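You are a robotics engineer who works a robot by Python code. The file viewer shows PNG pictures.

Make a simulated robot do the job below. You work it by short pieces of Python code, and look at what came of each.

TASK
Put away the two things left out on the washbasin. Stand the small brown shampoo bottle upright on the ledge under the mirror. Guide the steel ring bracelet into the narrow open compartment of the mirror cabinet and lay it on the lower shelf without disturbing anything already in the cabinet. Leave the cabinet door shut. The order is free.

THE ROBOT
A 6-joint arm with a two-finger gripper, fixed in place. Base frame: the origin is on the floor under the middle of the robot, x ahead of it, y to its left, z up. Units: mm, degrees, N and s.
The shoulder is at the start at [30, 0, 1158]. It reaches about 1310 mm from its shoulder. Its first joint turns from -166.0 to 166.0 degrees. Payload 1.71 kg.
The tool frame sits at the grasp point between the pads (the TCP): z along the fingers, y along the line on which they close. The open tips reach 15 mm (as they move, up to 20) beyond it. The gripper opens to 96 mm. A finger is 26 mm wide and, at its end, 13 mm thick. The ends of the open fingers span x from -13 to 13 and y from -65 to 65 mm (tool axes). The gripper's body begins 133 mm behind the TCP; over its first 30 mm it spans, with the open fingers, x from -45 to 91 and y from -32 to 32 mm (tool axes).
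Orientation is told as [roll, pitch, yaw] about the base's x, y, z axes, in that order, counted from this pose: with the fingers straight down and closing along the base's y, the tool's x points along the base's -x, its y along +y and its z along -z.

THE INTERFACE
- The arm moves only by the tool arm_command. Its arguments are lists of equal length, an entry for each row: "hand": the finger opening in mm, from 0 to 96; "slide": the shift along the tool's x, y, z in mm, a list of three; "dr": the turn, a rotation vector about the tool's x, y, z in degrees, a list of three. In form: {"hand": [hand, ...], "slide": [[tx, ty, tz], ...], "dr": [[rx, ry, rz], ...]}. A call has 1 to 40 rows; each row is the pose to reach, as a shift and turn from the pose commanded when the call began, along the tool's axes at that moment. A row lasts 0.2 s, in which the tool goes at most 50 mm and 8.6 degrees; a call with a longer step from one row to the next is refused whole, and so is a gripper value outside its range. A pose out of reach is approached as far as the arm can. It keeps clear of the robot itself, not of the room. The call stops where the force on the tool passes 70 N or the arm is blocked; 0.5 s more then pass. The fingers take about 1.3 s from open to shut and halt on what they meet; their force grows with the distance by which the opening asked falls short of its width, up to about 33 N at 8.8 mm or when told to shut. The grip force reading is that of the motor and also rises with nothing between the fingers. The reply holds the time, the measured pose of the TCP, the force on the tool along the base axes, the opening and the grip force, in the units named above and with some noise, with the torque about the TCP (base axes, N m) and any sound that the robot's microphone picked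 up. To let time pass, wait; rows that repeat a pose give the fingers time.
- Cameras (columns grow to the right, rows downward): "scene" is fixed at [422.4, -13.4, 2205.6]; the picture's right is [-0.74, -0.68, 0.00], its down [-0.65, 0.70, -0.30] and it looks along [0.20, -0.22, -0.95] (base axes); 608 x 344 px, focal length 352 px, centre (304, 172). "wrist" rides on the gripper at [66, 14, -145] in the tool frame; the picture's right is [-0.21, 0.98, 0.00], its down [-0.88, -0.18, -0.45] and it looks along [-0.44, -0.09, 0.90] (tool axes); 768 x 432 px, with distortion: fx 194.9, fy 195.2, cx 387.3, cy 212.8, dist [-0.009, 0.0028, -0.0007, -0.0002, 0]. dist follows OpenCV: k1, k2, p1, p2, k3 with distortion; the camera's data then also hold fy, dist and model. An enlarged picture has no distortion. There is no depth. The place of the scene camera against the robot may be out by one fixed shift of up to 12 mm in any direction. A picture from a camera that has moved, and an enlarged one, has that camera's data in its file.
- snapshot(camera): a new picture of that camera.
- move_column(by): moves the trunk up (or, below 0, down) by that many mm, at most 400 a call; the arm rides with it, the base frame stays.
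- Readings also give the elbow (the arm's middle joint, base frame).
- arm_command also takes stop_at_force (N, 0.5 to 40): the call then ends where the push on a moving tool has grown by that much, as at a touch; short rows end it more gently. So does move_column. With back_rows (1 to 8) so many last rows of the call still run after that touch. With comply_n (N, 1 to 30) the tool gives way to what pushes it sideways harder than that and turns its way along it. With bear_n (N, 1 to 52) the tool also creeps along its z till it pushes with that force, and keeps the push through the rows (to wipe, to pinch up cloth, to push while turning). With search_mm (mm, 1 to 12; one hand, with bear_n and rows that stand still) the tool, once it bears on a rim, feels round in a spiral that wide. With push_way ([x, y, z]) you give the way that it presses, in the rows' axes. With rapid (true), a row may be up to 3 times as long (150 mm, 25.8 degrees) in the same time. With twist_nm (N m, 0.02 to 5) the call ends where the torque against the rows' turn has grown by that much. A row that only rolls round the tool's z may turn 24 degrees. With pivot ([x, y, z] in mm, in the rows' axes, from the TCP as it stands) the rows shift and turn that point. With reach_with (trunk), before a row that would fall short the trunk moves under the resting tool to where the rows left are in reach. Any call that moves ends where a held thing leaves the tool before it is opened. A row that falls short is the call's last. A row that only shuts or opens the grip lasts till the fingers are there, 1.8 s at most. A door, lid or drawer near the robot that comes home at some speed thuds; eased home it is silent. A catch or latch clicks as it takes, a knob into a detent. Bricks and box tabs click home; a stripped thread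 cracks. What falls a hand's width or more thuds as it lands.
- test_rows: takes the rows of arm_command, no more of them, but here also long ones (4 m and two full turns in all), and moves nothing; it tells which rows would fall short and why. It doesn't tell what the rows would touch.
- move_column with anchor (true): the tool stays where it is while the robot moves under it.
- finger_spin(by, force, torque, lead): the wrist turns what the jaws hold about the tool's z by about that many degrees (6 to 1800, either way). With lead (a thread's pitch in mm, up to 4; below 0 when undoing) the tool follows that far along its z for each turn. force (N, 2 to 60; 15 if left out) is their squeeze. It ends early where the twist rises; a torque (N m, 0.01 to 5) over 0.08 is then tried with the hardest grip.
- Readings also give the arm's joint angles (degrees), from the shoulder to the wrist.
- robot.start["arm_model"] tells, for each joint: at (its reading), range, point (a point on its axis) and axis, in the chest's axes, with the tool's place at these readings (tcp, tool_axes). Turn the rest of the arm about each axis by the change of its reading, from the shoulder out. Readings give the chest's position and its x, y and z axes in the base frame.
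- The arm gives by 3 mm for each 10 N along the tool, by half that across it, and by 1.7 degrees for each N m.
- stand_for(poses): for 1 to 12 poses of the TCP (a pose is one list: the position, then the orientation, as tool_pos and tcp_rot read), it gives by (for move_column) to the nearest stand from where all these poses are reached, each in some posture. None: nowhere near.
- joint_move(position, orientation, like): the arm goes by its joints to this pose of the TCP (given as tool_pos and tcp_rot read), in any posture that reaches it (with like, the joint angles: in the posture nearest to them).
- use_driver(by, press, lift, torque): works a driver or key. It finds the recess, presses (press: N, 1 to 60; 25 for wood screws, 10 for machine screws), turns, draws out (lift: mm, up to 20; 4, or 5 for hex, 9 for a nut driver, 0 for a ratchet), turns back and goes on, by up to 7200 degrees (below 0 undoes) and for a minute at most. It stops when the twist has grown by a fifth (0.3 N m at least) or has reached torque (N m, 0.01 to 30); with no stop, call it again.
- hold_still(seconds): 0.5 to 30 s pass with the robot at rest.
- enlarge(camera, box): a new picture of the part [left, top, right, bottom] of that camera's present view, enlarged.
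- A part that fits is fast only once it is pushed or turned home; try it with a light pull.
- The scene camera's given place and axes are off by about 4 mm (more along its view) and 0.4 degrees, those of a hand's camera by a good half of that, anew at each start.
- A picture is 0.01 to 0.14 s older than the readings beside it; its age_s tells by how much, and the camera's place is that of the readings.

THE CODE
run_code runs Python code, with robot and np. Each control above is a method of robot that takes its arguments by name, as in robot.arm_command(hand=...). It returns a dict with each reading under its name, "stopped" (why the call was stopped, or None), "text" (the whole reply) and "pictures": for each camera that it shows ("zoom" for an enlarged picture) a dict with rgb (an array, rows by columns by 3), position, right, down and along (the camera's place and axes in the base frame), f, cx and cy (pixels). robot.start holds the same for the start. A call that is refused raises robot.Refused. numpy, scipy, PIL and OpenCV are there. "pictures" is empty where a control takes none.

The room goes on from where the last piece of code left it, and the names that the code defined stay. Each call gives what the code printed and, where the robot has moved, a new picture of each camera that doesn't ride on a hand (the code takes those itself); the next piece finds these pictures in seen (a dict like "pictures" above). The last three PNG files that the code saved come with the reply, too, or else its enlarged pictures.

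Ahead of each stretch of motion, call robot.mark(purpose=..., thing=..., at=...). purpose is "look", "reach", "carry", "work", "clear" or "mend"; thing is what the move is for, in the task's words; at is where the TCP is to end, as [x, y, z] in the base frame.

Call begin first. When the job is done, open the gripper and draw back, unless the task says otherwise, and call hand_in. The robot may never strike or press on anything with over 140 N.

Request:
begin()

```text
The code runs in /workdir/runs/start0.
t: 0.0
tool_pos: [453.4, -289.0, 1626.3]
tcp_rot: [-0.2, 0.2, -0.1]
ft_force: [0.3, -0.2, 0.1]
moment: [0.01, -0.01, -0.01]
gripper_width: 95.8
gripper_force: 0.1
joint angles: [36.1, -1.3, 0.0, 60.3, 0.4, 89.3, -36.0]
elbow: [21.7, 8.1, 1657.8]
trunk travel left (down, up): [-325.0, 65.0]
chest position: [18.5, -0.1, 1158.2]
chest axes: [[0.9999, 0.0, -0.0156], [0.0, 1.0, 0.0], [0.0156, 0.0, 0.9999]]
at 0 s; pictures: scene
```

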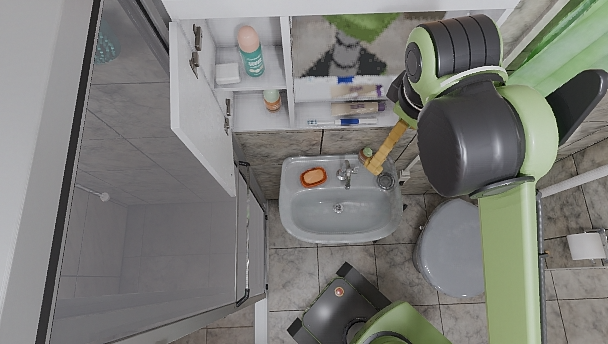

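```python
import json
print({k:(v if k!='pictures' else None) for k,v in robot.start.items()})
for k,v in robot.start['pictures'].items():
    print(k,{a:b for a,b in v.items() if a!='rgb'})
from PIL import Image
def save(p,name,scale=1):
    im=Image.fromarray(np.asarray(p['rgb']).astype(np.uint8))
    if scale!=1: im=im.resize((int(im.width*scale),int(im.height*scale)),Image.LANCZOS)
    im.save(name)
z1=robot.enlarge(camera='scene',box=[270,120,430,250])
print(z1['text'])
z1=z1['pictures']['zoom']; print({a:b for a,b in z1.items() if a!='rgb'}, z1['rgb'].shape)
z2=robot.enlarge(camera='scene',box=[160,0,420,150])['pictures']['zoom']
w0=robot.snapshot(camera='wrist')['pictures']['wrist']
print({a:b for a,b in w0.items() if a!='rgb'})
save(z1,'z1.png');save(z2,'z2.png');save(w0,'w0.png',1.5)
```

```text
{'stopped': None, 'text': 't: 0.0\ntool_pos: [453.4, -289.0, 1626.3]\ntcp_rot: [-0.2, 0.2, -0.1]\nft_force: [0.3, -0.2, 0.1]\nmoment: [0.01, -0.01, -0.01]\ngripper_width: 95.8\ngripper_force: 0.1\njoint angles: [36.1, -1.3, 0.0, 60.3, 0.4, 89.3, -36.0]\nelbow: [21.7, 8.1, 1657.8]\ntrunk travel left (down, up): [-325.0, 65.0]\nchest position: [18.5, -0.1, 1158.2]\nchest axes: [[0.9999, 0.0, -0.0156], [0.0, 1.0, 0.0], [0.0156, 0.0, 0.9999]]', 't': 0.0, 'tool_pos': [453.4, -289.0, 1626.3], 'tcp_rot': [-0.2, 0.2, -0.1], 'ft_force': [0.3, -0.2, 0.1], 'moment': [0.01, -0.01, -0.01], 'gripper_width': 95.8, 'gripper_force': 0.1, 'joint angles': [36.1, -1.3, 0.0, 60.3, 0.4, 89.3, -36.0], 'elbow': [21.7, 8.1, 1657.8], 'trunk travel left (down, up)': [-325.0, 65.0], 'chest position': [18.5, -0.1, 1158.2], 'chest axes': [[0.9999, 0.0, -0.0156], [0.0, 1.0, 0.0], [0.0156, 0.0, 0.9999]], 'pictures': None, 'arm_model': {'at': [36.06, -1.29, 0.0, 60.26, 0.42, 89.27, -36.04], 'range': [[-164.0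, 164.0], [-52.0, 84.0], [0.0, 0.0], [28.0, 167.0], [-164.0, 164.0], [-115.0, 115.0], [-172.0, 172.0]], 'point': [[14.7, 0.0, -177.4], [11.9, 0.0, 0.6], [6.9, 2.0, 150.3], [-4.9, 6.6, 499.5], [314.9, -228.9, 733.1], [395.7, -287.7, 734.4], [397.7, -287.9, 669.4]], 'axis': [[0.0156, 0.0, -0.9999], [0.0, 0.0, 0.0], [0.0, 0.0, 0.0], [0.0, 0.0, 0.0], [0.8083, -0.5886, 0.0126], [0.5884, 0.8084, 0.0165], [0.0301, -0.0016, -0.9996]], 'slides': [False, False, False, False, False, False, False], 'tcp': [403.3, -288.1, 482.5], 'tool_axes': [[-0.9996, 0.0003, -0.0301], [0.0004, 1.0, -0.0016], [0.0301, -0.0016, -0.9996]]}}
scene {'position': array([ 422.4,  -13.4, 2205.6]), 'right': array([-0.7365, -0.6764,  0.    ]), 'down': array([-0.6455,  0.7029, -0.2988]), 'along': array([ 0.2021, -0.22  , -0.9543]), 'f': 351.7, 'cx': 304.0, 'cy': 172.0, 'age_s': 0.054}
wrist {'position': array([ 387.3, -274.4, 1771.4]), 'right': array([ 0.2075,  0.9783, -0.0019]), 'down': array([ 0.8766, -0.185 ,  0.4444]), 'along': array([ 0.4343, -0.0939, -0.8959]), 'f': 194.9, 'cx': 387.3, 'cy': 212.8, 'fy': 195.2, 'dist': array([-0.009 ,  0.0028, -0.0007, -0.0002,  0.    ]), 'model': 'radial', 'age_s': 0.017}
2.65 times; it has an f, cx and cy of its own
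{'position': array([ 422.4,  -13.4, 2205.6]), 'right': array([-0.7365, -0.6764,  0.    ]), 'down': array([-0.6455,  0.7029, -0.2988]), 'along': array([ 0.2021, -0.22  , -0.9543]), 'f': 930.7, 'cx': 182.3, 'cy': 137.6, 'age_s': 0.054} (344, 608, 3)
{'position': array([ 387.3, -274.4, 1771.4]), 'right': array([ 0.2075,  0.9783, -0.0019]), 'down': array([ 0.8766, -0.185 ,  0.4444]), 'along': array([ 0.4343, -0.0939, -0.8959]), 'f': 194.9, 'cx': 387.3, 'cy': 212.8, 'fy': 195.2, 'dist': array([-0.009 ,  0.0028, -0.0007, -0.0002,  0.    ]), 'model': 'radial', 'age_s': 0.017}
at 0 s; pictures: z1.png, z2.png, w0.png
```

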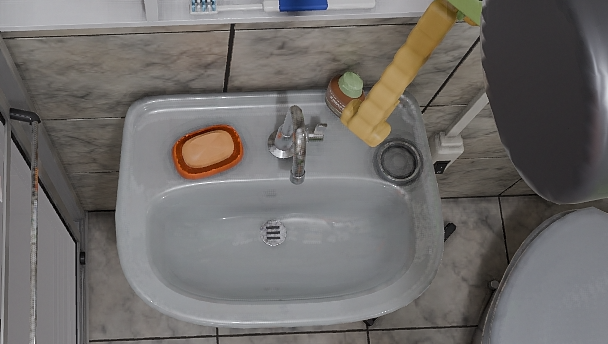

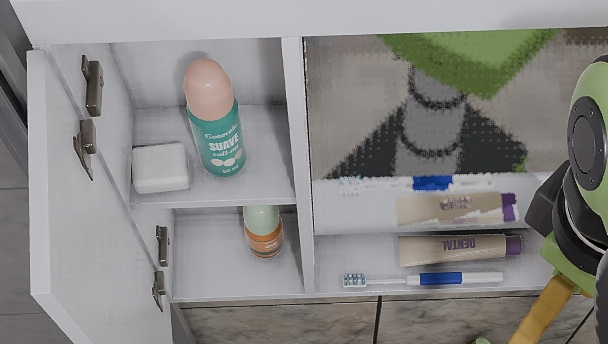

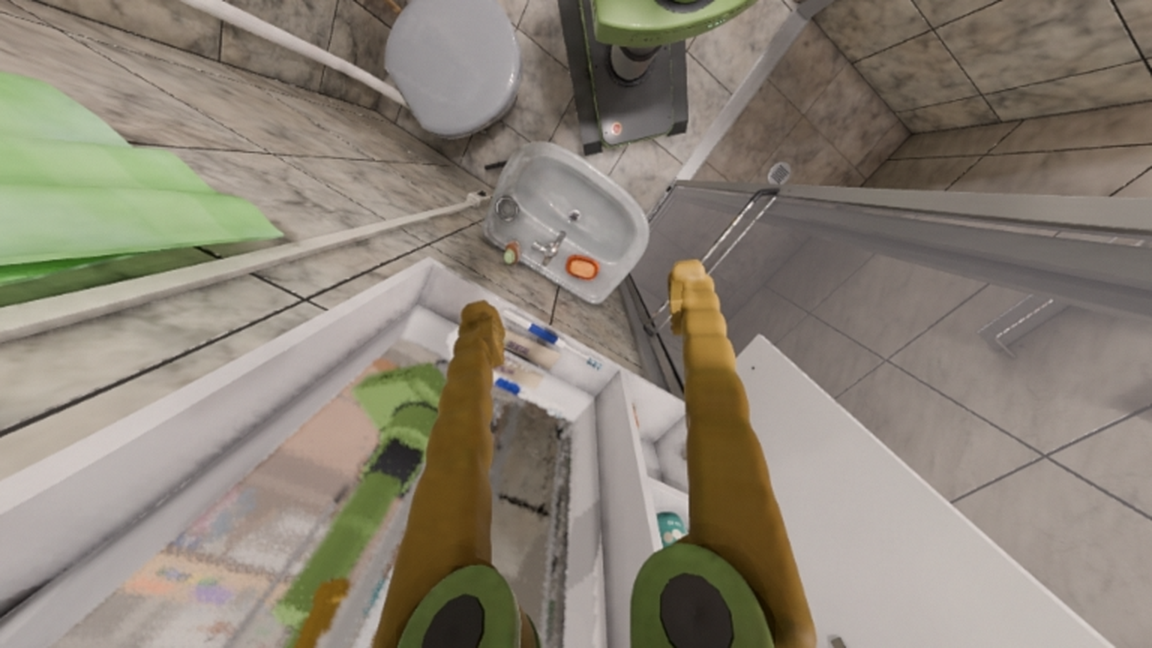

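```python
import cv2
from scipy.spatial.transform import Rotation as Rot
def zoom(cam,box):
    return robot.enlarge(camera=cam,box=box)['pictures']['zoom']
def ray(p,u,v):
    if 'dist' in p and p['dist'] is not None:
        K=np.array([[p['f'],0,p['cx']],[0,p.get('fy',p['f']),p['cy']],[0,0,1.]])
        x,y=cv2.undistortPoints(np.array([[[u,v]]],float),K,np.array(p['dist'],float))[0,0]
    else:
        x=(u-p['cx'])/p['f'];y=(v-p['cy'])/p.get('fy',p['f'])
    d=np.array(p['along'])+x*np.array(p['right'])+y*np.array(p['down'])
    return np.array(p['position'],float),d/np.linalg.norm(d)
def proj(p,X):
    d=np.array(X,float)-p['position']
    c=np.array([d@p['right'],d@p['down'],d@p['along']])
    if 'dist' in p and p['dist'] is not None:
        K=np.array([[p['f'],0,p['cx']],[0,p.get('fy',p['f']),p['cy']],[0,0,1.]])
        return cv2.projectPoints(c[None],np.zeros(3),np.zeros(3),K,np.array(p['dist'],float))[0][0,0]
    return np.array([p['cx']+p['f']*c[0]/c[2],p['cy']+p.get('fy',p['f'])*c[1]/c[2]])
def tri(*obs):
    A=np.zeros((3,3));b=np.zeros(3);R=[]
    for p,u,v in obs:
        o,d=ray(p,u,v);M=np.eye(3)-np.outer(d,d);A+=M;b+=M@o;R.append((o,M))
    X=np.linalg.solve(A,b)
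    return X,[round(float(np.linalg.norm(M@(X-o))),1) for o,M in R]
def onz(p,u,v,z):
    o,d=ray(p,u,v);return o+d*(z-o[2])/d[2]
np.set_printoptions(precision=1,suppress=True)
sA=zoom('scene',[330,135,430,195]); 
wA=zoom('wrist',[300,90,440,210])
wB=zoom('wrist',[260,160,520,330])
for p in (sA,wA,wB): print({a:b for a,b in p.items() if a!='rgb'},p['rgb'].shape)
save(sA,'sA.png',2);save(wA,'wA.png',1.5);save(wB,'wB.png',1.5)
```

```text
{'position': array([ 422.4,  -13.4, 2205.6]), 'right': array([-0.7, -0.7,  0. ]), 'down': array([-0.6,  0.7, -0.3]), 'along': array([ 0.2, -0.2, -1. ]), 'f': 2016.5, 'cx': -131.7, 'cy': 212.1, 'age_s': 0.054} (344, 608, 3)
{'position': array([ 387.3, -274.4, 1771.4]), 'right': array([ 0.2,  1. , -0. ]), 'down': array([ 0.9, -0.2,  0.4]), 'along': array([ 0.4, -0.1, -0.9]), 'f': 706.2, 'cx': 446.8, 'cy': 445.2, 'age_s': 0.017} (435, 768, 3)
{'position': array([ 387.3, -274.4, 1771.4]), 'right': array([ 0.2,  1. , -0. ]), 'down': array([ 0.9, -0.2,  0.4]), 'along': array([ 0.4, -0.1, -0.9]), 'f': 496.7, 'cx': 376.9, 'cy': 134.6, 'age_s': 0.017} (435, 768, 3)
at 0 s; pictures: sA.png, wA.png, wB.png
```

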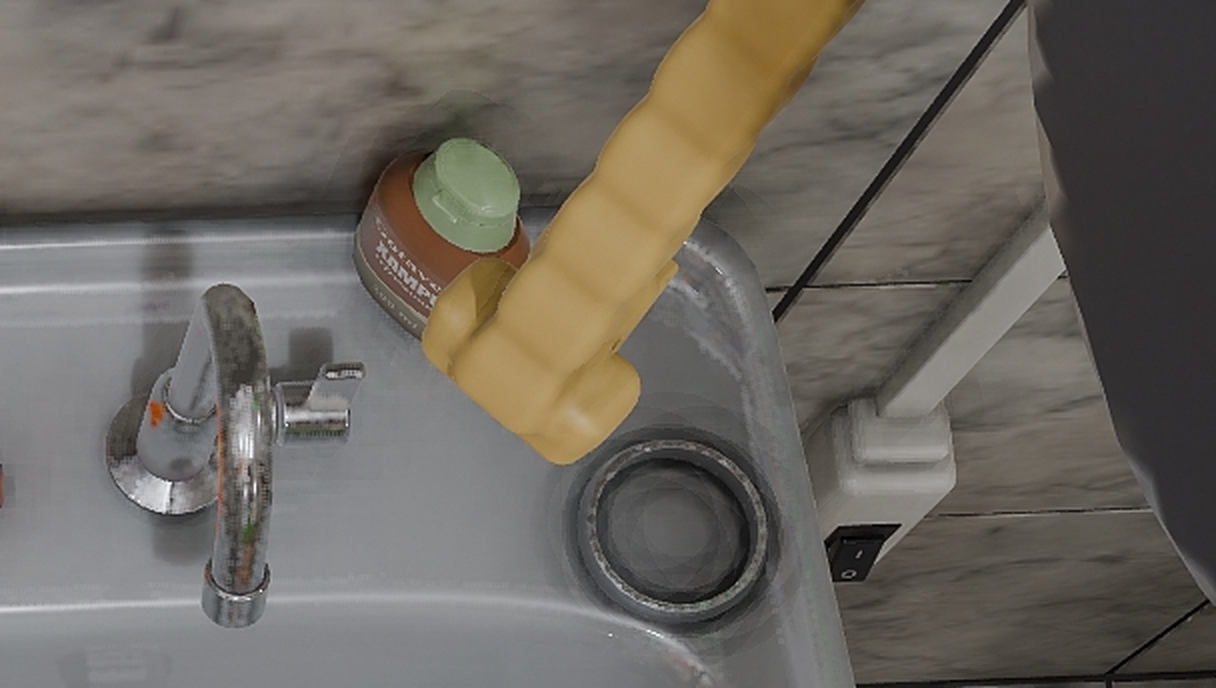

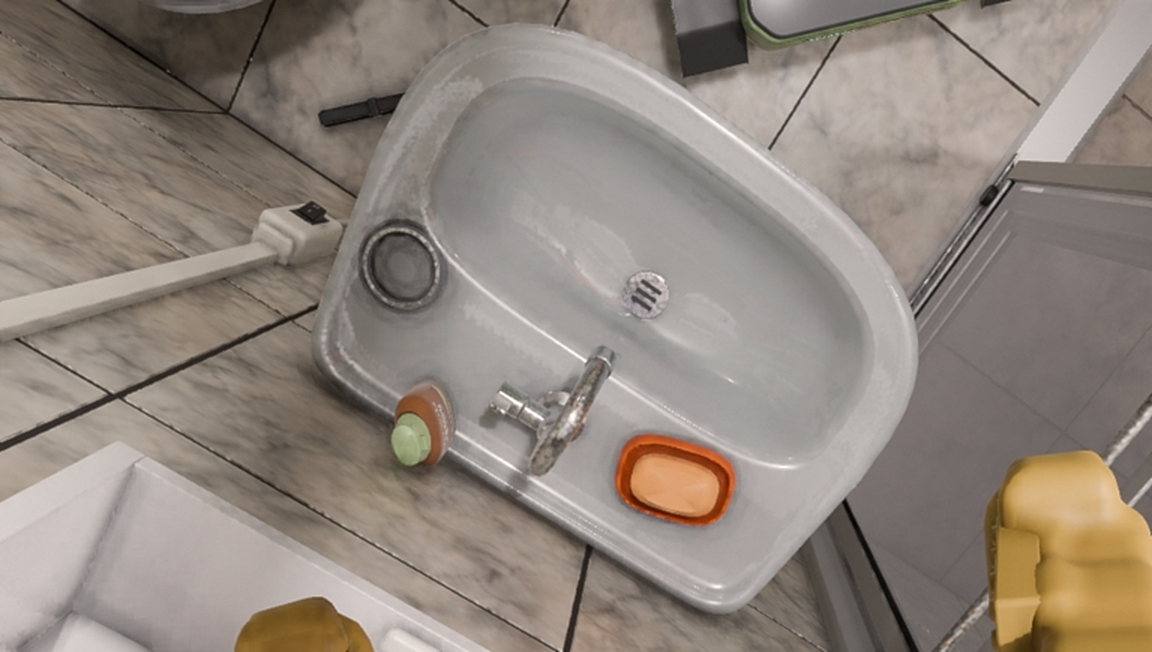

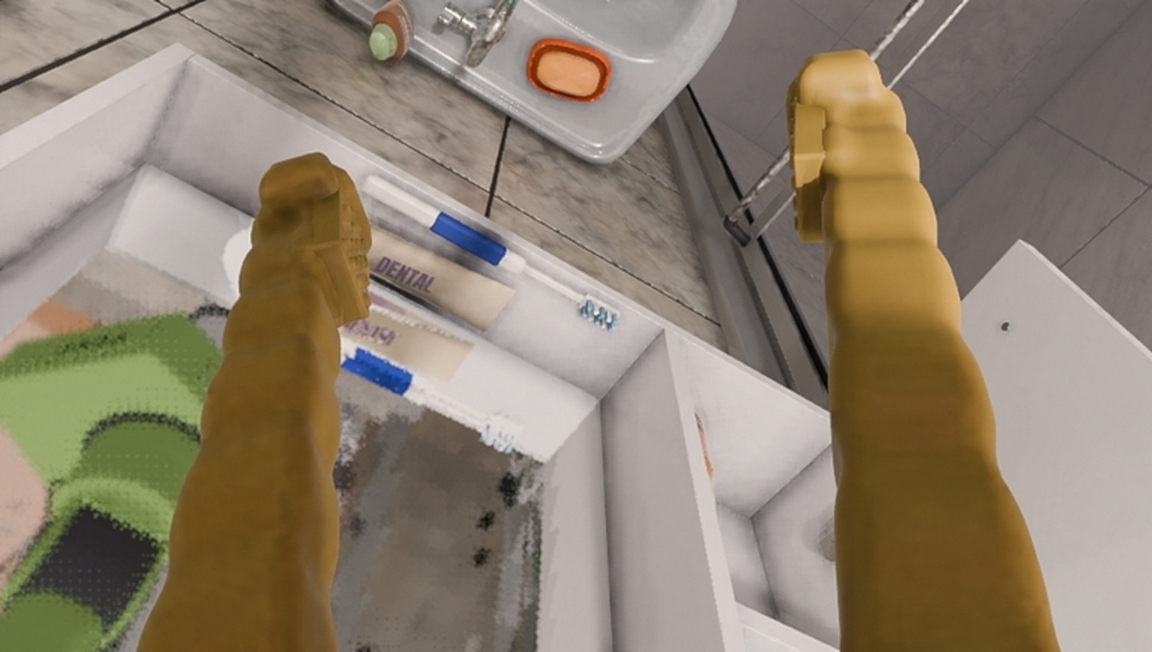

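```python
np.set_printoptions(precision=3,suppress=True)
print(w0['right'],w0['down'],w0['along'])
np.set_printoptions(precision=1,suppress=True)
def S(p,u,v,s): return (p,(u+0.5)/s-0.5,(v+0.5)/s-0.5)
pts={
'ring':[S(sA,677,527,2),S(wA,401,266,1.5)],
'cap':[S(sA,477,178,2),S(wA,406,441,1.5)],
'spout':[S(sA,236,605,2),S(wA,603,355,1.5)],
'drain':[S(z1,273,233,1),S(wA,646,294,1.5)],
'soap':[S(z1,208,149,1),S(wA,675,483,1.5)],
'switch':[S(sA,858,555,2),S(wA,310,212,1.5)],
'bristle':[S(z2,355,280,1),S(wB,598,315,1.5)],
'blue':[S(z2,441,278,1),S(wB,468,238,1.5)],
'div_bottom_ledge_front':[S(z2,315,292,1),S(wB,664,329,1.5)],
'ledge_back_left':[S(z2,314,235,1),S(wB,599,402,1.5)],
'door_bottom_free':[S(seen['scene'] if 'seen' in globals() and 'scene' in seen else robot.start['pictures']['scene'],235,197,1),S(wB,1020,241,1.5)],
}
for k,v in pts.items(): print(k,*tri(*v))
sB=zoom('scene',[160,60,300,210]);sC=zoom('scene',[280,60,420,150]);sD=zoom('scene',[205,70,305,140])
save(sB,'sB.png',2);save(sC,'sC.png',2);save(sD,'sD.png',2)
```

```text
[ 0.207  0.978 -0.002] [ 0.877 -0.185  0.444] [ 0.434 -0.094 -0.896]
ring [ 434.4 -499.8  899.5] [7.4, 7.4]
cap [ 559.6 -533.   933.4] [9.3, 9.3]
spout [ 519.6 -355.7  977.7] [7.5, 7.5]
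drain [ 509.8 -325.7  757.3] [7.2, 7.2]
soap [ 659.8 -332.6  857.1] [8.4, 8.4]
switch [ 379.  -630.9  658.4] [5.8, 5.8]
bristle [ 673.4 -317.5 1366.2] [5.4, 5.4]
blue [ 605.  -389.4 1356.1] [6.0, 6.0]
div_bottom_ledge_front [ 697.6 -276.8 1361.8] [6.0, 6.0]
ledge_back_left [ 750.4 -330.9 1359.9] [4.3, 4.3]
door_bottom_free [ 679.1  -43.2 1358.3] [5.0, 5.0]
at 0 s; pictures: sB.png, sC.png, sD.png
```

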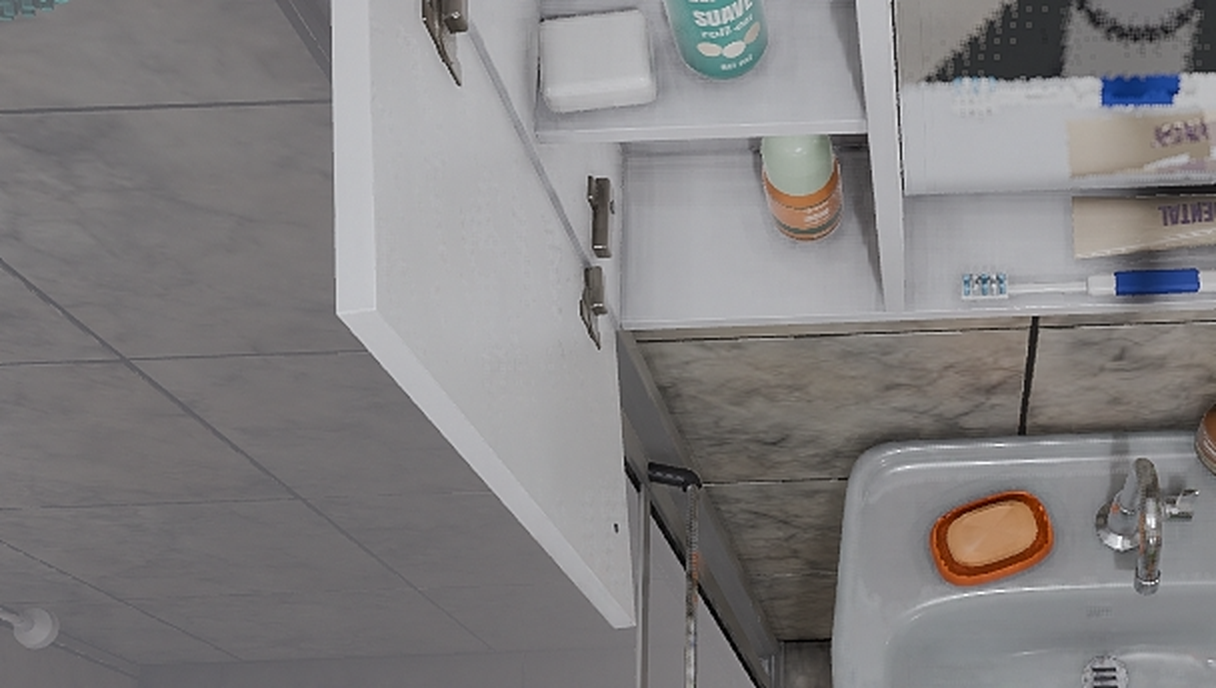

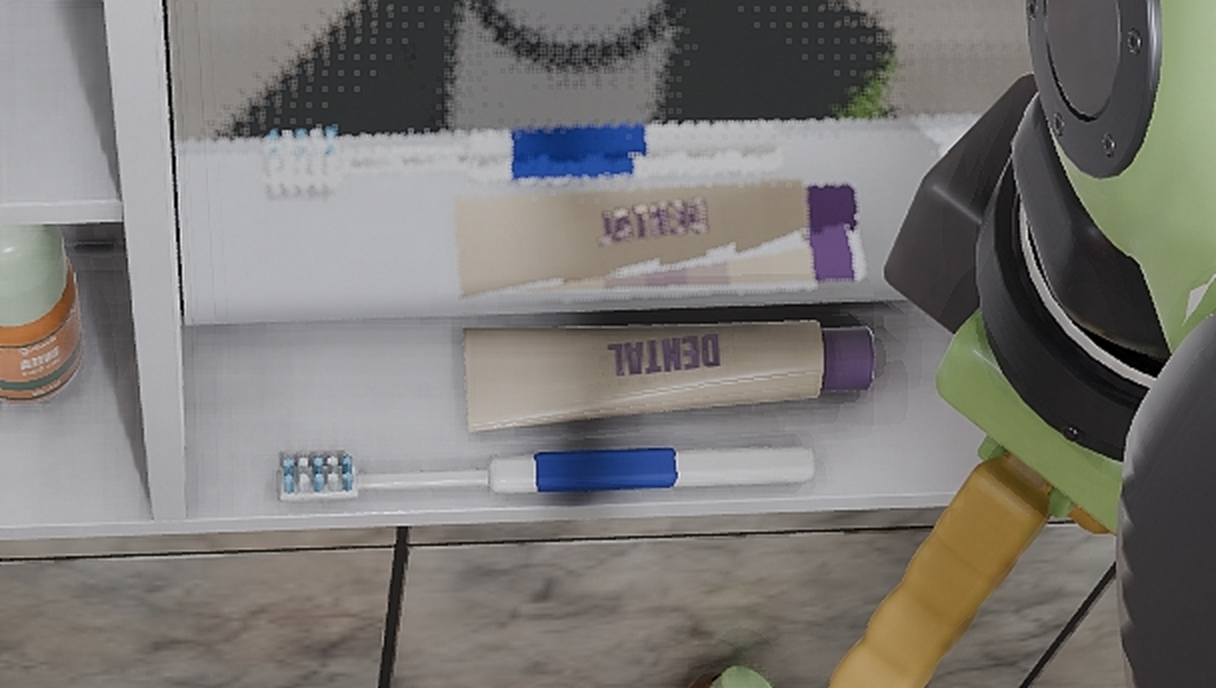

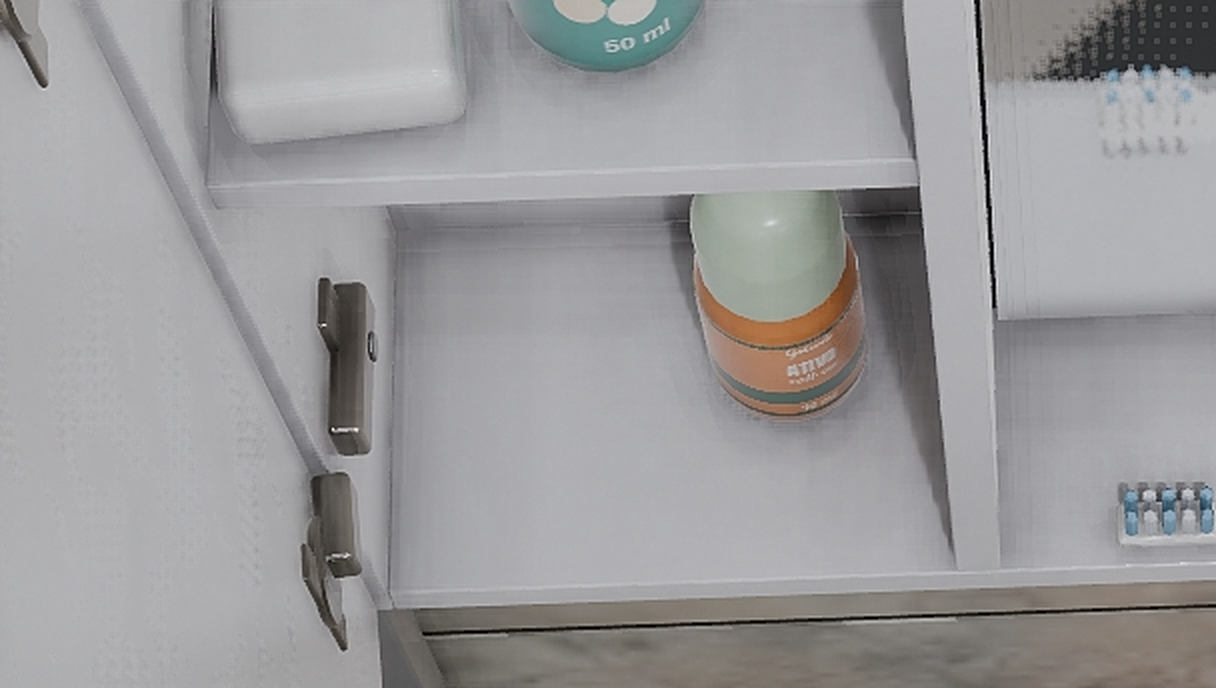

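```python
s0=robot.start['pictures']['scene']
def P(p,u,v,s,z): return onz(*S(p,u,v,s),z)
zL=1360
a=P(sD,390,597,2,zL); b=P(sC,930,497,2,zL)
print(a,b); d=(b-a)/np.linalg.norm(b-a); print(d, np.degrees(np.arctan2(d[1],d[0])))
U=np.array([d[0],d[1],0]); N=np.array([-d[1],d[0],0]); print('N',N*100, np.degrees(np.arctan2(N[1],N[0])))
def W(X): return np.array([X@U,X@N,X[2]])
def B(u,n,z): return U*u+N*n+np.array([0,0,z])
for k,(p,u,v) in {'comp FL':(sD,390,597),'comp FR':(sD,958,570),'div R':(sD,1000,568),'comp BL':(sD,397,228),'comp BR':(sD,918,212),'rollon front':(sD,795,419),'rollon R':(sD,866,365),'rollon L':(sD,718,375),'ledge BL':(sD,997,320),'brush end':(sC,814,465),'tube cap':(sC,875,357),'door bottom in':(sB,635,626),'door bot out':(sB,612,628)}.items():
    print(k,W(P(p,u,v,2,zL)))
for k,v in pts.items(): print(k,W(tri(*v)[0]))
for k,(u,v) in {'ledge FR':(194,56),'ledge BR':(143,166),'ledge FL':(664,329),'ledge BL':(599,402),'door':(1020,241)}.items(): print('wrist',k,W(P(wB,u,v,1.5,zL)))
# heights of things on the front plane
def onn(p,u,v,n):
    o,dd=ray(p,u,v);return o+dd*(n-o@N)/(dd@N)
nF=W(a)[1]
print('shelf front',W(onn(*S(sD,560,172,2),nF+5)),W(onn(*S(sD,560,198,2),nF+5)))
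print('top under',W(onn(*S(z2,290,37,1),nF)))
print('TCP',W(np.array(robot.start['tool_pos'])))
sE=zoom('scene',[130,0,330,113]);sF=zoom('scene',[150,130,330,330]);wC=zoom('wrist',[400,100,768,432])
save(sE,'sE.png',2);save(sF,'sF.png',2);save(wC,'wC.png',1.5)
```

```text
[ 815.3 -165.7 1360. ] [ 518.7 -460.4 1360. ]
[-0.7 -0.7  0. ] -135.18689703358078
N [ 70.5 -70.9   0. ] -45.18689703358079
comp FL [-461.6  692.2 1360. ]
comp FR [-310.3  694.1 1360. ]
div R [-299.1  694.2 1360. ]
comp BL [-462.  803. 1360.]
comp BR [-318.4  802.3 1360. ]
rollon front [-353.2  740.4 1360. ]
rollon R [-333.6  755.9 1360. ]
rollon L [-373.9  754.4 1360. ]
ledge BL [-297.6  768.2 1360. ]
brush end [ -82.1  705.8 1360. ]
tube cap [ -56.5  746.3 1360. ]
door bottom in [-450.4  515.4 1360. ]
door bot out [-462.7  514.8 1360. ]
ring [ 44.1 660.7 899.5]
cap [-21.3 772.6 933.4]
spout [-117.9  618.6  977.7]
drain [-132.1  590.4  757.3]
soap [-233.7  700.9  857.1]
switch [175.8 714.7 658.4]
bristle [-254.   699.8 1366.2]
blue [-154.7  702.6 1356.1]
div_bottom_ledge_front [-299.8  688.  1361.8]
ledge_back_left [-299.2  763.6 1359.9]
door_bottom_free [-451.3  509.2 1358.3]
wrist ledge FR [  32.5  676.6 1360. ]
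wrist ledge BR [  33.8  758.1 1360. ]
wrist ledge FL [-300.   682.2 1360. ]
wrist ledge BL [-299.2  758.4 1360. ]
wrist door [-447.5  504.2 1360. ]
shelf front [-387.   697.2 1560.9] [-388.6  697.2 1550.5]
top under [-305.5  692.2 1768.2]
TCP [-118.   524.6 1626.3]
at 0 s; pictures: sE.png, sF.png, wC.png
```

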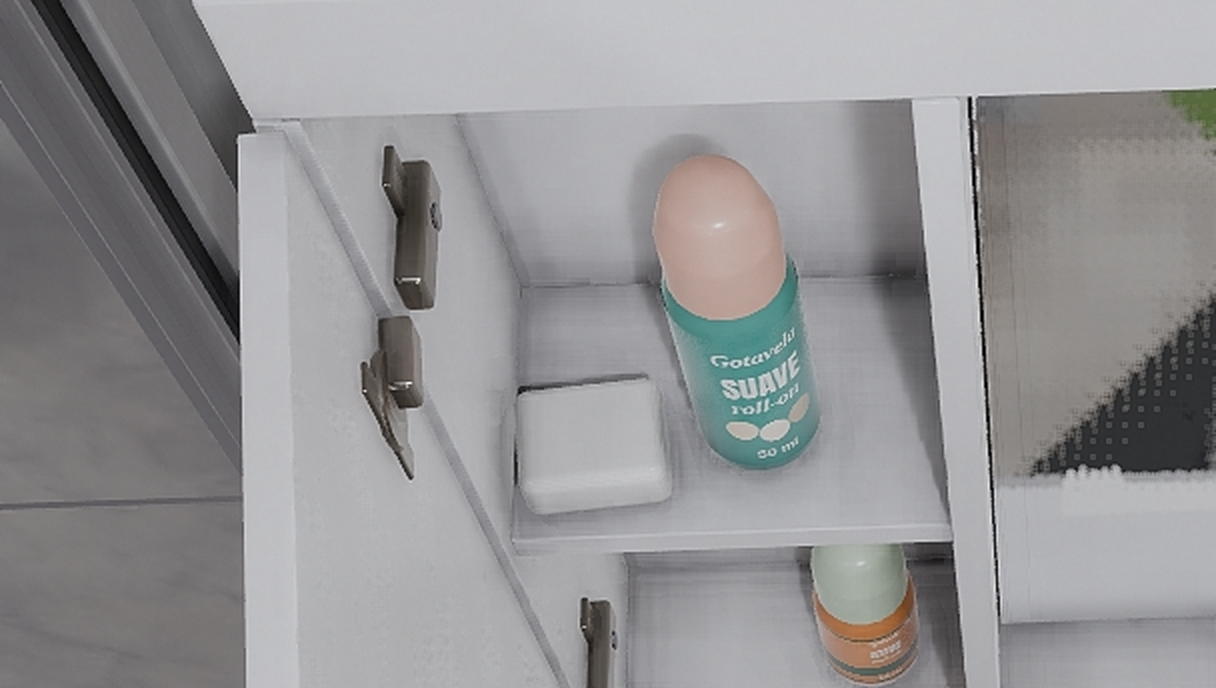

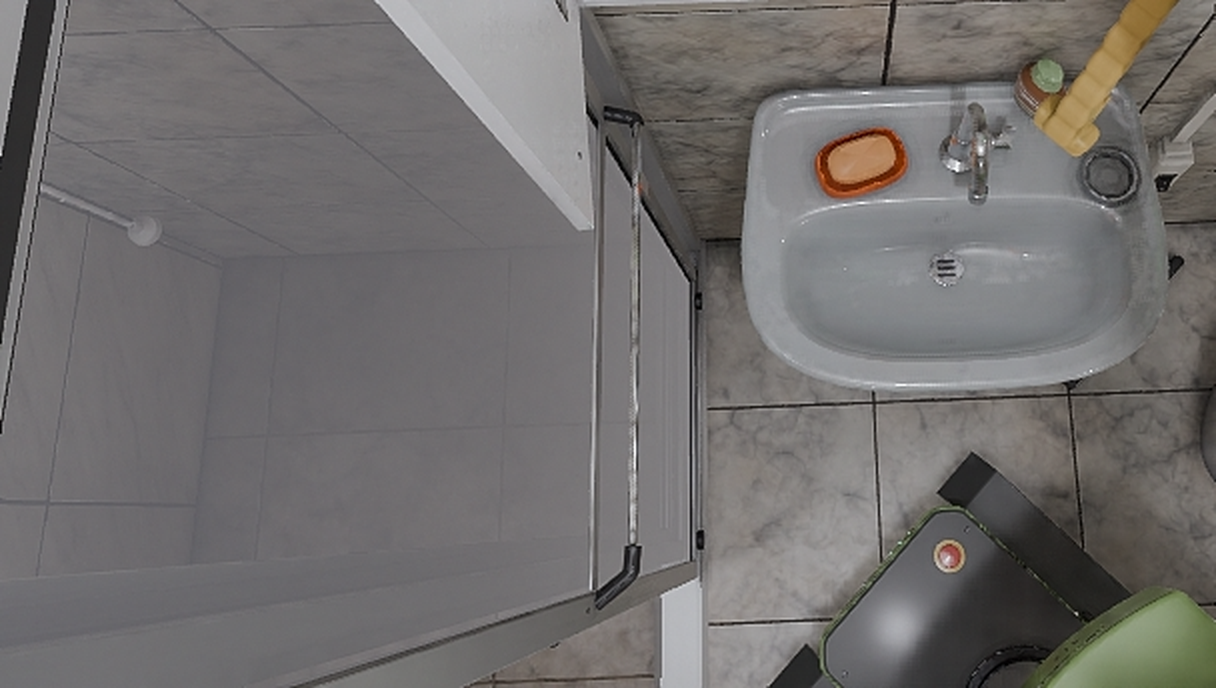

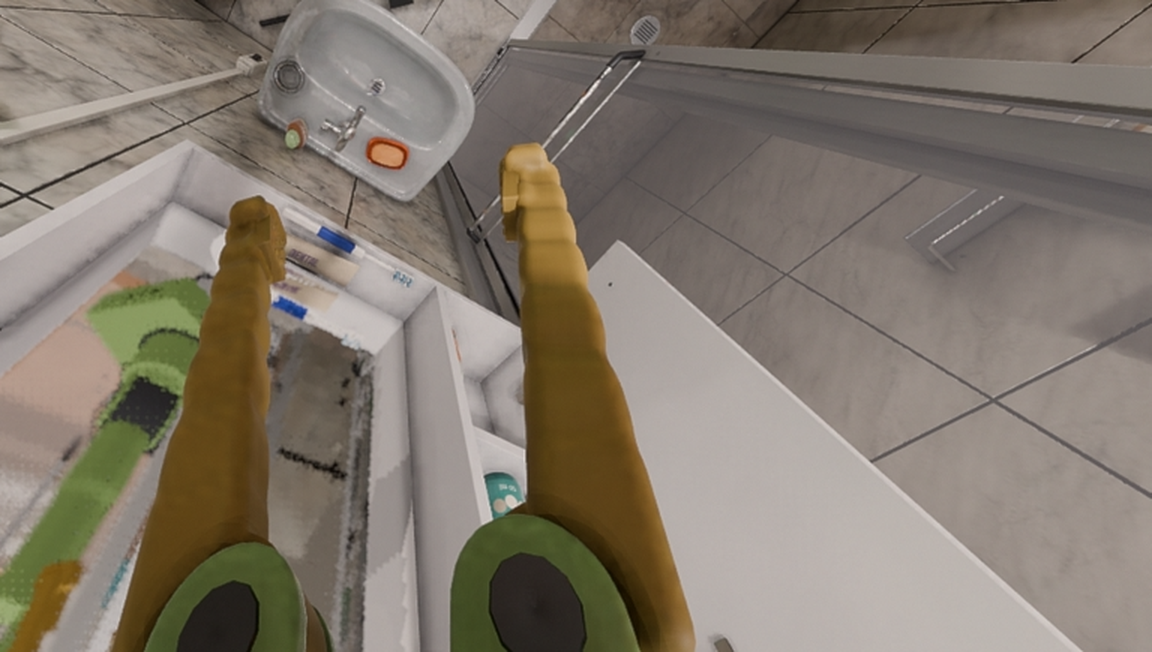

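```python
from scipy.spatial.transform import Slerp
from scipy.optimize import least_squares
U=np.array([-1,-1,0])/2**.5; N=np.array([1,-1,0])/2**.5
R0=np.diag([-1.,1,-1])
def Rrpy(r): return Rot.from_euler('xyz',r,degrees=True).as_matrix()@R0
def Rht(h,t,roll=0): return Rrpy([0,-t,-45+h])@Rot.from_euler('z',roll,degrees=True).as_matrix()
def rpy(R): return Rot.from_matrix(R@R0.T).as_euler('xyz',degrees=True)
am=robot.start['arm_model']
Cax=np.array(robot.start['chest axes']).T; Cp=np.array(robot.start['chest position'])
JP=[Cp+Cax@np.array(p) for p in am['point']]; JA=[Cax@np.array(a) for a in am['axis']]
side=np.cross([0,0,1],JA[4]); side/=np.linalg.norm(side); JA[1]=side; JA[3]=side
q0=np.array(am['at']); T0=Cp+Cax@np.array(am['tcp']); TR0=Cax@np.array(am['tool_axes']).T
print(T0,rpy(TR0))
T0=np.array(robot.start['tool_pos']); TR0=Rrpy(robot.start['tcp_rot'])
IDX=[0,1,3,4,5,6]
def fk(q,dz=0,full=False):
    R=np.eye(3);t=np.zeros(3);pp=[]
    for i in IDX:
        pp.append(R@JP[i]+t+[0,0,dz])
        Ri=Rot.from_rotvec(JA[i]/np.linalg.norm(JA[i])*np.radians(q[i]-q0[i])).as_matrix()
        t=t+R@(JP[i]-Ri@JP[i]);R=R@Ri
    out=(R@T0+t+[0,0,dz],R@TR0)
    return out+(pp,) if full else out
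def ik(p,R,q,dz=0):
    def f(x):
        qq=np.zeros(7);qq[IDX]=x;a,b=fk(qq,dz)
        return np.r_[a-p,300*Rot.from_matrix(b@R.T).as_rotvec()]
    s=least_squares(f,np.array(q,float)[IDX]);qq=np.zeros(7);qq[IDX]=s.x
    return qq,np.linalg.norm(s.fun)
state=dict(robot.start)
def cur(): return np.array(state['tool_pos'],float),Rrpy(state['tcp_rot'])
from scipy.interpolate import PchipInterpolator
def path(way,start=None,step=40,astep=6.5,hand0=None,ease=True,nmin=2):
    """way: list of (pos,R,hand); smooth path through them -> list of (pos,R,hand)"""
    p0,Rs=start if start is not None else cur()
    h0=hand0 if hand0 is not None else state.get('hand_cmd',96)
    P_=[p0]+[np.array(w[0],float) for w in way];V=[np.zeros(3)]+[Rot.from_matrix(Rs.T@w[1]).as_rotvec() for w in way];H=[h0]+[w[2] for w in way]
    s=[0]
    for i in range(1,len(P_)): s.append(s[-1]+max(np.linalg.norm(P_[i]-P_[i-1])/step,np.degrees(np.linalg.norm(V[i]-V[i-1]))/astep,0.05))
    f=PchipInterpolator(s,np.c_[np.array(P_),np.array(V),H])
    ss=np.linspace(0,s[-1],800);Y=f(ss)
    c=np.r_[0,np.cumsum(np.maximum(np.maximum(np.linalg.norm(np.diff(Y[:,:3],axis=0),axis=1)/step,np.degrees(np.linalg.norm(np.diff(Y[:,3:6],axis=0),axis=1))/astep),1e-6))]
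    L=c[-1]
    if ease:
        n=max(nmin,int(np.ceil(L+1.5)));k=np.arange(1,n+1)-0.5
        w=np.minimum(1,np.minimum(k,n-k)/1.5);tt=np.cumsum(w)/w.sum()*L
    else:
        n=max(nmin,int(np.ceil(L)));tt=np.arange(1,n+1)/n*L
    Y=f(np.interp(tt,c,ss))
    return [(y[:3],Rs@Rot.from_rotvec(y[3:6]).as_matrix(),float(np.clip(y[6],0,96))) for y in Y]
def rows(pl,start=None):
    p0,Rs=start if start is not None else cur()
    return dict(hand=[round(x[2],1) for x in pl],slide=[[round(float(v),2) for v in Rs.T@(x[0]-p0)] for x in pl],dr=[[round(float(v),3) for v in np.degrees(Rot.from_matrix(Rs.T@x[1]).as_rotvec())] for x in pl])
def joints(pl,q=None,dz=0,show=1):
    q=np.array(state['joint angles'] if q is None else q,float)
    for i,(p,R,h) in enumerate(pl):
        q,e=ik(p,R,q,dz)
        if show and (i%show==0 or i==len(pl)-1):
            pp=fk(q,dz,True)[2]; print(i,W(p),q[IDX],round(e,1),'elbow',W(pp[2]),'wrist',W(pp[4]))
    return q
def go(pl,**kw):
    global state
    r=robot.arm_command(**rows(pl),**kw); state=dict(r); state['hand_cmd']=pl[-1][2]
    print(r['text']); print('W',W(np.array(r['tool_pos'])),'target',W(pl[-1][0]),'stopped',r['stopped'])
    return r
Rb=Rht(45,45)
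pb=B(-21,765,920)
pl=path([(pb-Rb[:,2]*150,Rb,60),(pb,Rb,60)])
q=joints(pl)
print(robot.test_rows(**rows(pl))['text'])
# shower glass
for nm,(u,v) in {'track near':(697,560),'track far':(697,290),'wall/floor':(720,241)}.items(): print(nm,W(P(sF,u,v,2,0)),W(P(sF,u,v,2,60)))
print('rail far',W(tri(S(sF,638,120,2),S(wB,730,218,1.5))[0]),'rail far base',W(tri(S(sF,607,113,2),S(wB,745,240,1.5))[0]))
print('rail near',W(tri(S(sF,632,550,2),S(wC,610,60,1.5))[0]),'base',W(tri(S(sF,598,605,2),S(wC,643,54,1.5))[0]))
```

```text
[ 429.3 -288.2 1634.4] [-0.1 -0.8 -0. ]
0 [-111.4  529.6 1615.1] [ 37.1  -2.   62.3   1.2  86.9 -37.1] 0.0 elbow [ -19.1    4.6 1657.6] wrist [ -88.5  505.  1874.5]
1 [ -97.   543.3 1581.5] [ 40.2  -3.7  68.    3.8  80.1 -40.7] 0.0 elbow [ -18.8  -10.6 1656.8] wrist [ -62.   506.7 1838.1]
2 [ -82.8  556.8 1547.8] [ 43.3  -5.   73.3   6.8  73.7 -44.8] 0.0 elbow [ -20.2  -21.7 1656. ] wrist [ -36.1  508.5 1800.5]
3 [ -68.9  570.1 1513.8] [ 46.3  -5.8  78.2  10.3  67.6 -49.5] 0.0 elbow [ -22.6  -28.7 1655.3] wrist [ -10.7  510.6 1761.7]
4 [ -55.3  583.2 1479.7] [ 49.1  -6.1  82.7  14.4  61.9 -54.8] 0.0 elbow [ -25.3  -31.5 1655. ] wrist [  13.8  512.8 1721.9]
5 [ -42.   596.1 1445.2] [ 51.8  -6.   86.8  19.2  56.7 -60.8] 0.0 elbow [ -27.6  -30.  1655.1] wrist [  37.6  515.3 1680.9]
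6 [ -29.1  608.5 1410.6] [ 54.3  -5.3  90.6  24.7  51.9 -67.7] 0.0 elbow [ -29.   -24.2 1655.7] wrist [  60.3  518.1 1639.1]
7 [ -16.7  620.6 1375.6] [ 56.7  -4.2  94.   31.   47.8 -75.6] 0.0 elbow [ -28.9  -14.2 1656.5] wrist [  81.9  521.  1596.4]
8 [  -4.9  632.1 1340.2] [ 58.8  -2.6  97.   38.1  44.5 -84.3] 0.0 elbow [ -26.8   -0.  1657.4] wrist [ 102.2  524.2 1553. ]
9 [   6.4  643.  1304.4] [ 60.7  -0.4  99.7  45.9  41.9 -93.8] 0.0 elbow [ -22.5   18.1 1657.8] wrist [ 121.2  527.5 1509. ]
10 [  16.8  653.3 1268.2] [  62.4    2.2  101.9   54.1   40.2 -103.8] 0.0 elbow [ -15.8   39.7 1657.5] wrist [ 138.6  530.9 1464.7]
11 [  26.4  662.7 1231.6] [  63.9    5.2  103.7   62.4   39.3 -114. ] 0.0 elbow [  -6.8   64.3 1655.8] wrist [ 154.2  534.3 1420.1]
12 [  34.8  671.  1194.4] [  65.2    8.6  105.2   70.4   39.2 -123.9] 0.0 elbow [   4.2   91.5 1652.3] wrist [ 167.9  537.5 1375.6]
13 [  42.1  678.2 1156.7] [  66.2   12.2  106.3   77.6   39.6 -133.2] 0.0 elbow [  16.7  120.2 1646.5] wrist [ 179.5  540.4 1331.5]
14 [  47.8  683.9 1118.5] [  66.9   16.1  107.1   84.1   40.4 -141.7] 0.0 elbow [  30.2  149.8 1638.3] wrist [ 188.5  542.9 1288. ]
15 [  51.8  687.8 1079.9] [  67.5   20.   107.6   89.7   41.2 -149.2] 0.0 elbow [  43.8  179.4 1627.7] wrist [ 194.8  544.7 1245.6]
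16 [  53.8  689.8 1041. ] [  67.7   23.9  107.9   94.6   41.9 -155.8] 0.0 elbow [  56.6  208.  1615.1] wrist [ 197.9  545.6 1204.8]
17 [  49.1  694.9 1003.3] [  67.1   27.8  107.8   99.4   42.3 -161.5] 0.0 elbow [  66.   237.2 1600.3] wrist [ 193.2  550.6 1166.9]
18 [ 30.6 713.4 974.4] [  64.7   31.5  106.4  104.3   42.2 -164.9] 0.0 elbow [  66.5  266.9 1584.4] wrist [ 174.8  569.  1138. ]
19 [  8.8 735.2 950.6] [  62.    34.9  104.4  108.5   42.2 -167.1] 0.0 elbow [  62.1  294.4 1568.3] wrist [ 152.9  590.9 1114.3]
20 [-13.7 757.7 927.9] [  59.4   38.2  102.   112.3   42.1 -168.7] 0.0 elbow [  55.3  320.7 1550.9] wrist [ 130.5  613.3 1091.5]
21 [-21. 765. 920.] [  58.6   39.4  101.2  113.5   42.1 -169.2] 0.0 elbow [  52.8  329.4 1544.6] wrist [ 123.2  620.7 1083.6]
every row is in reach
track near [-518.8  258.     0. ] [-512.6  259.3   60. ]
track far [-514.1  728.6    0. ] [-508.   717.2   60. ]
wall/floor [-470.4  819.1    0. ] [-465.4  805.2   60. ]
rail far [-474.8  720.   973.6] rail far base [-508.7  731.8  973.4]
rail near [-472.9  282.7  977. ] base [-506.1  240.2  991. ]
at 0 s; pictures: scene
```

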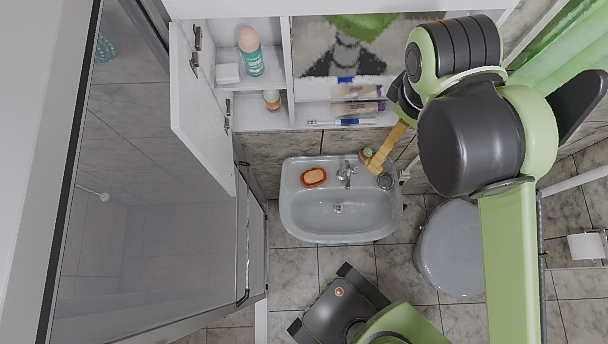

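```python
def allik(p,R,dz=0):
    out=[]
    for qs in ([45,10,0,90,20,40,-20],[45,10,0,90,-20,-40,20],[45,10,0,90,90,40,-120],[45,10,0,90,-90,40,120]):
        q,e=ik(p,R,qs,dz)
        q[4]=(q[4]+180)%360-180;q[6]=(q[6]+180)%360-180
        if e<0.5 and not any(np.abs(q-o).max()<1 for o in out): out.append(q)
    return [o[IDX] for o in out]
for dz in (0,-150,-300):
    print('dz',dz)
    for nm,p,R in [('bottle',B(-21,765,920),Rht(45,45)),('bottle35',B(-21,765,920),Rht(45,35)),('ledge',B(-20,728,1430),Rht(0,45)),('ledge35',B(-20,728,1430),Rht(0,35)),('ring',B(23,640,885),Rht(45,45)),('ring60',B(23,640,885),Rht(60,45)),('comp',B(-424,710,1385),Rht(45,45)),('door0',B(-480,535,1450),Rht(20,50)),('door1',B(-320,665,1450),Rht(20,50))]:
        print(' ',nm,*allik(p,R,dz))
# check the fingertips in the scene picture
p,R=cur()
for y in (-56,56):
    X=p+R@np.array([0,y,15]);print(y,proj(sA,X)*2, proj(wB,X)*1.5)
```

```text
dz 0
  bottle [  58.6   39.4  101.2  113.5   42.1 -169.2] [ 58.6  39.4 101.2 -66.5 -42.1  10.8]
  bottle35 [ 56.2  37.3  99.3 -73.5 -30.7  20.6] [  56.1   37.3   99.3  106.5   30.7 -159.4]
  ledge [45.1 -5.1 95.1  1.  12.9 -1.1]
  ledge35 [45.1 -1.7 88.5  0.4 26.1 -0.6] [  45.1   -1.7   88.5 -179.6  -26.2  179.4]
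  ring [ 66.7  37.1 114.1 115.1  46.9 177.3] [ 66.7  37.1 114.1 -65.  -46.9  -2.7]
  ring60 [  68.2   39.8  107.6   95.2   45.9 -177.8] [ 68.2  39.8 107.6 -84.8 -45.9   2.2]
  comp [ 19.6   7.2  87.4  55.1  17.2 -67.8] [  19.6    7.2   87.4 -125.   -17.3  112.2]
  door0 [ -6.2  -6.2  95.9 -63.6  26.6  81.7] [ -6.2  -6.1  95.9 116.4 -26.6 -98.2]
  door1 [ 17.9  -6.2  96.  -32.9   9.9  36.9] [  17.9   -6.2   95.9  147.    -9.9 -143.1]
dz -150
  bottle [  58.6   25.5  101.2   97.6   38.3 -148.4] [ 58.6  25.5 101.2 -82.4 -38.4  31.6]
  bottle35 [  56.1   24.4   98.2   82.3   29.6 -131.5] [ 56.2  24.4  98.2 -97.8 -29.6  48.5]
  ledge [45.1 -4.7 79.1  0.5 28.5 -0.6]
  ledge35 [45.1 -0.4 71.4  0.3 41.9 -0.4]
  ring [  66.7   19.6  115.4   99.2   42.1 -160.7] [ 66.7  19.6 115.4 -80.8 -42.1  19.3]
  ring60 [  68.2   23.9  108.8   81.    46.4 -157.4] [ 68.2  23.9 108.8 -99.  -46.4  22.5]
  comp [ 19.6   6.2  72.8  30.1  29.  -40.8] [  19.6    6.2   72.7 -150.   -29.1  139.2]
  door0 [ -6.2  -5.7  79.8 -42.8  36.1  57.6] [  -6.2   -5.7   79.8  137.2  -36.2 -122.4]
  door1 [ 17.9  -5.7  79.9 -13.   24.5  16.3]
dz -300
  bottle [  58.6   15.1   96.3   78.3   38.9 -123.9] [  58.6   15.1   96.3 -101.7  -38.9   56.1]
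  bottle35 [  56.1   15.2   92.4   59.3   34.7 -104.6] [  56.2   15.2   92.3 -120.7  -34.7   75.4]
  ledge [45.1  0.6 57.5  0.3 44.8 -0.4]
  ledge35 [45.1  6.4 47.5  0.2 59.  -0.3]
  ring [  66.7    6.2  111.2   79.5   42.3 -134.3] [  66.7    6.2  111.2 -100.5  -42.3   45.7]
  ring60 [  68.2   11.6  104.9   67.1   50.9 -136.6] [  68.2   11.6  104.9 -112.9  -50.9   43.4]
  comp [ 19.6  10.3  52.   20.4  44.2 -28.9] [  19.6   10.4   52.  -159.6  -44.2  151.1]
  door0 [ -6.2  -0.3  58.3 -32.1  49.1  43.1] [  -6.2   -0.3   58.3  147.9  -49.1 -136.9]
  door1 [17.9 -0.4 58.3 -8.3 40.5 10.7]
-56 [994.9 -47.1] [335.3 201.2]
56 [551.8 445. ] [806.3 109.5]
at 0 s; pictures: none, as the robot has not moved
```

```python
robot.mark(purpose='reach',thing='small brown shampoo bottle',at=[float(x) for x in B(-21,765,920)])
r=robot.move_column(by=-260); state=dict(r); state['hand_cmd']=96; print(r['text'])
DZ=-260
w1=robot.snapshot(camera='wrist')['pictures']['wrist']
w1A=zoom('wrist',[270,70,490,240]); w1B=zoom('wrist',[100,200,400,400])
save(w1,'w1.png',1.5);save(w1A,'w1A.png',1.5);save(w1B,'w1B.png',1.5)
```

```text
t: 3.8
tool_pos: [454.3, -286.2, 1367.3]
tcp_rot: [-0.2, 0.2, -0.1]
ft_force: [0.0, 0.1, -0.4]
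moment: [0.01, 0.03, -0.03]
gripper_width: 95.8
gripper_force: 0.0
joint angles: [35.6, -1.0, 0.0, 60.4, 0.3, 89.3, -35.6]
elbow: [23.3, 6.2, 1398.7]
trunk travel left (down, up): [-65.0, 325.0]
chest position: [13.2, -0.2, 899.1]
chest axes: [[0.9999, 0.0, -0.0156], [0.0, 1.0, 0.0], [0.0156, 0.0, 0.9999]]
at 4 s; pictures: scene, w1.png, w1A.png, w1B.png
```

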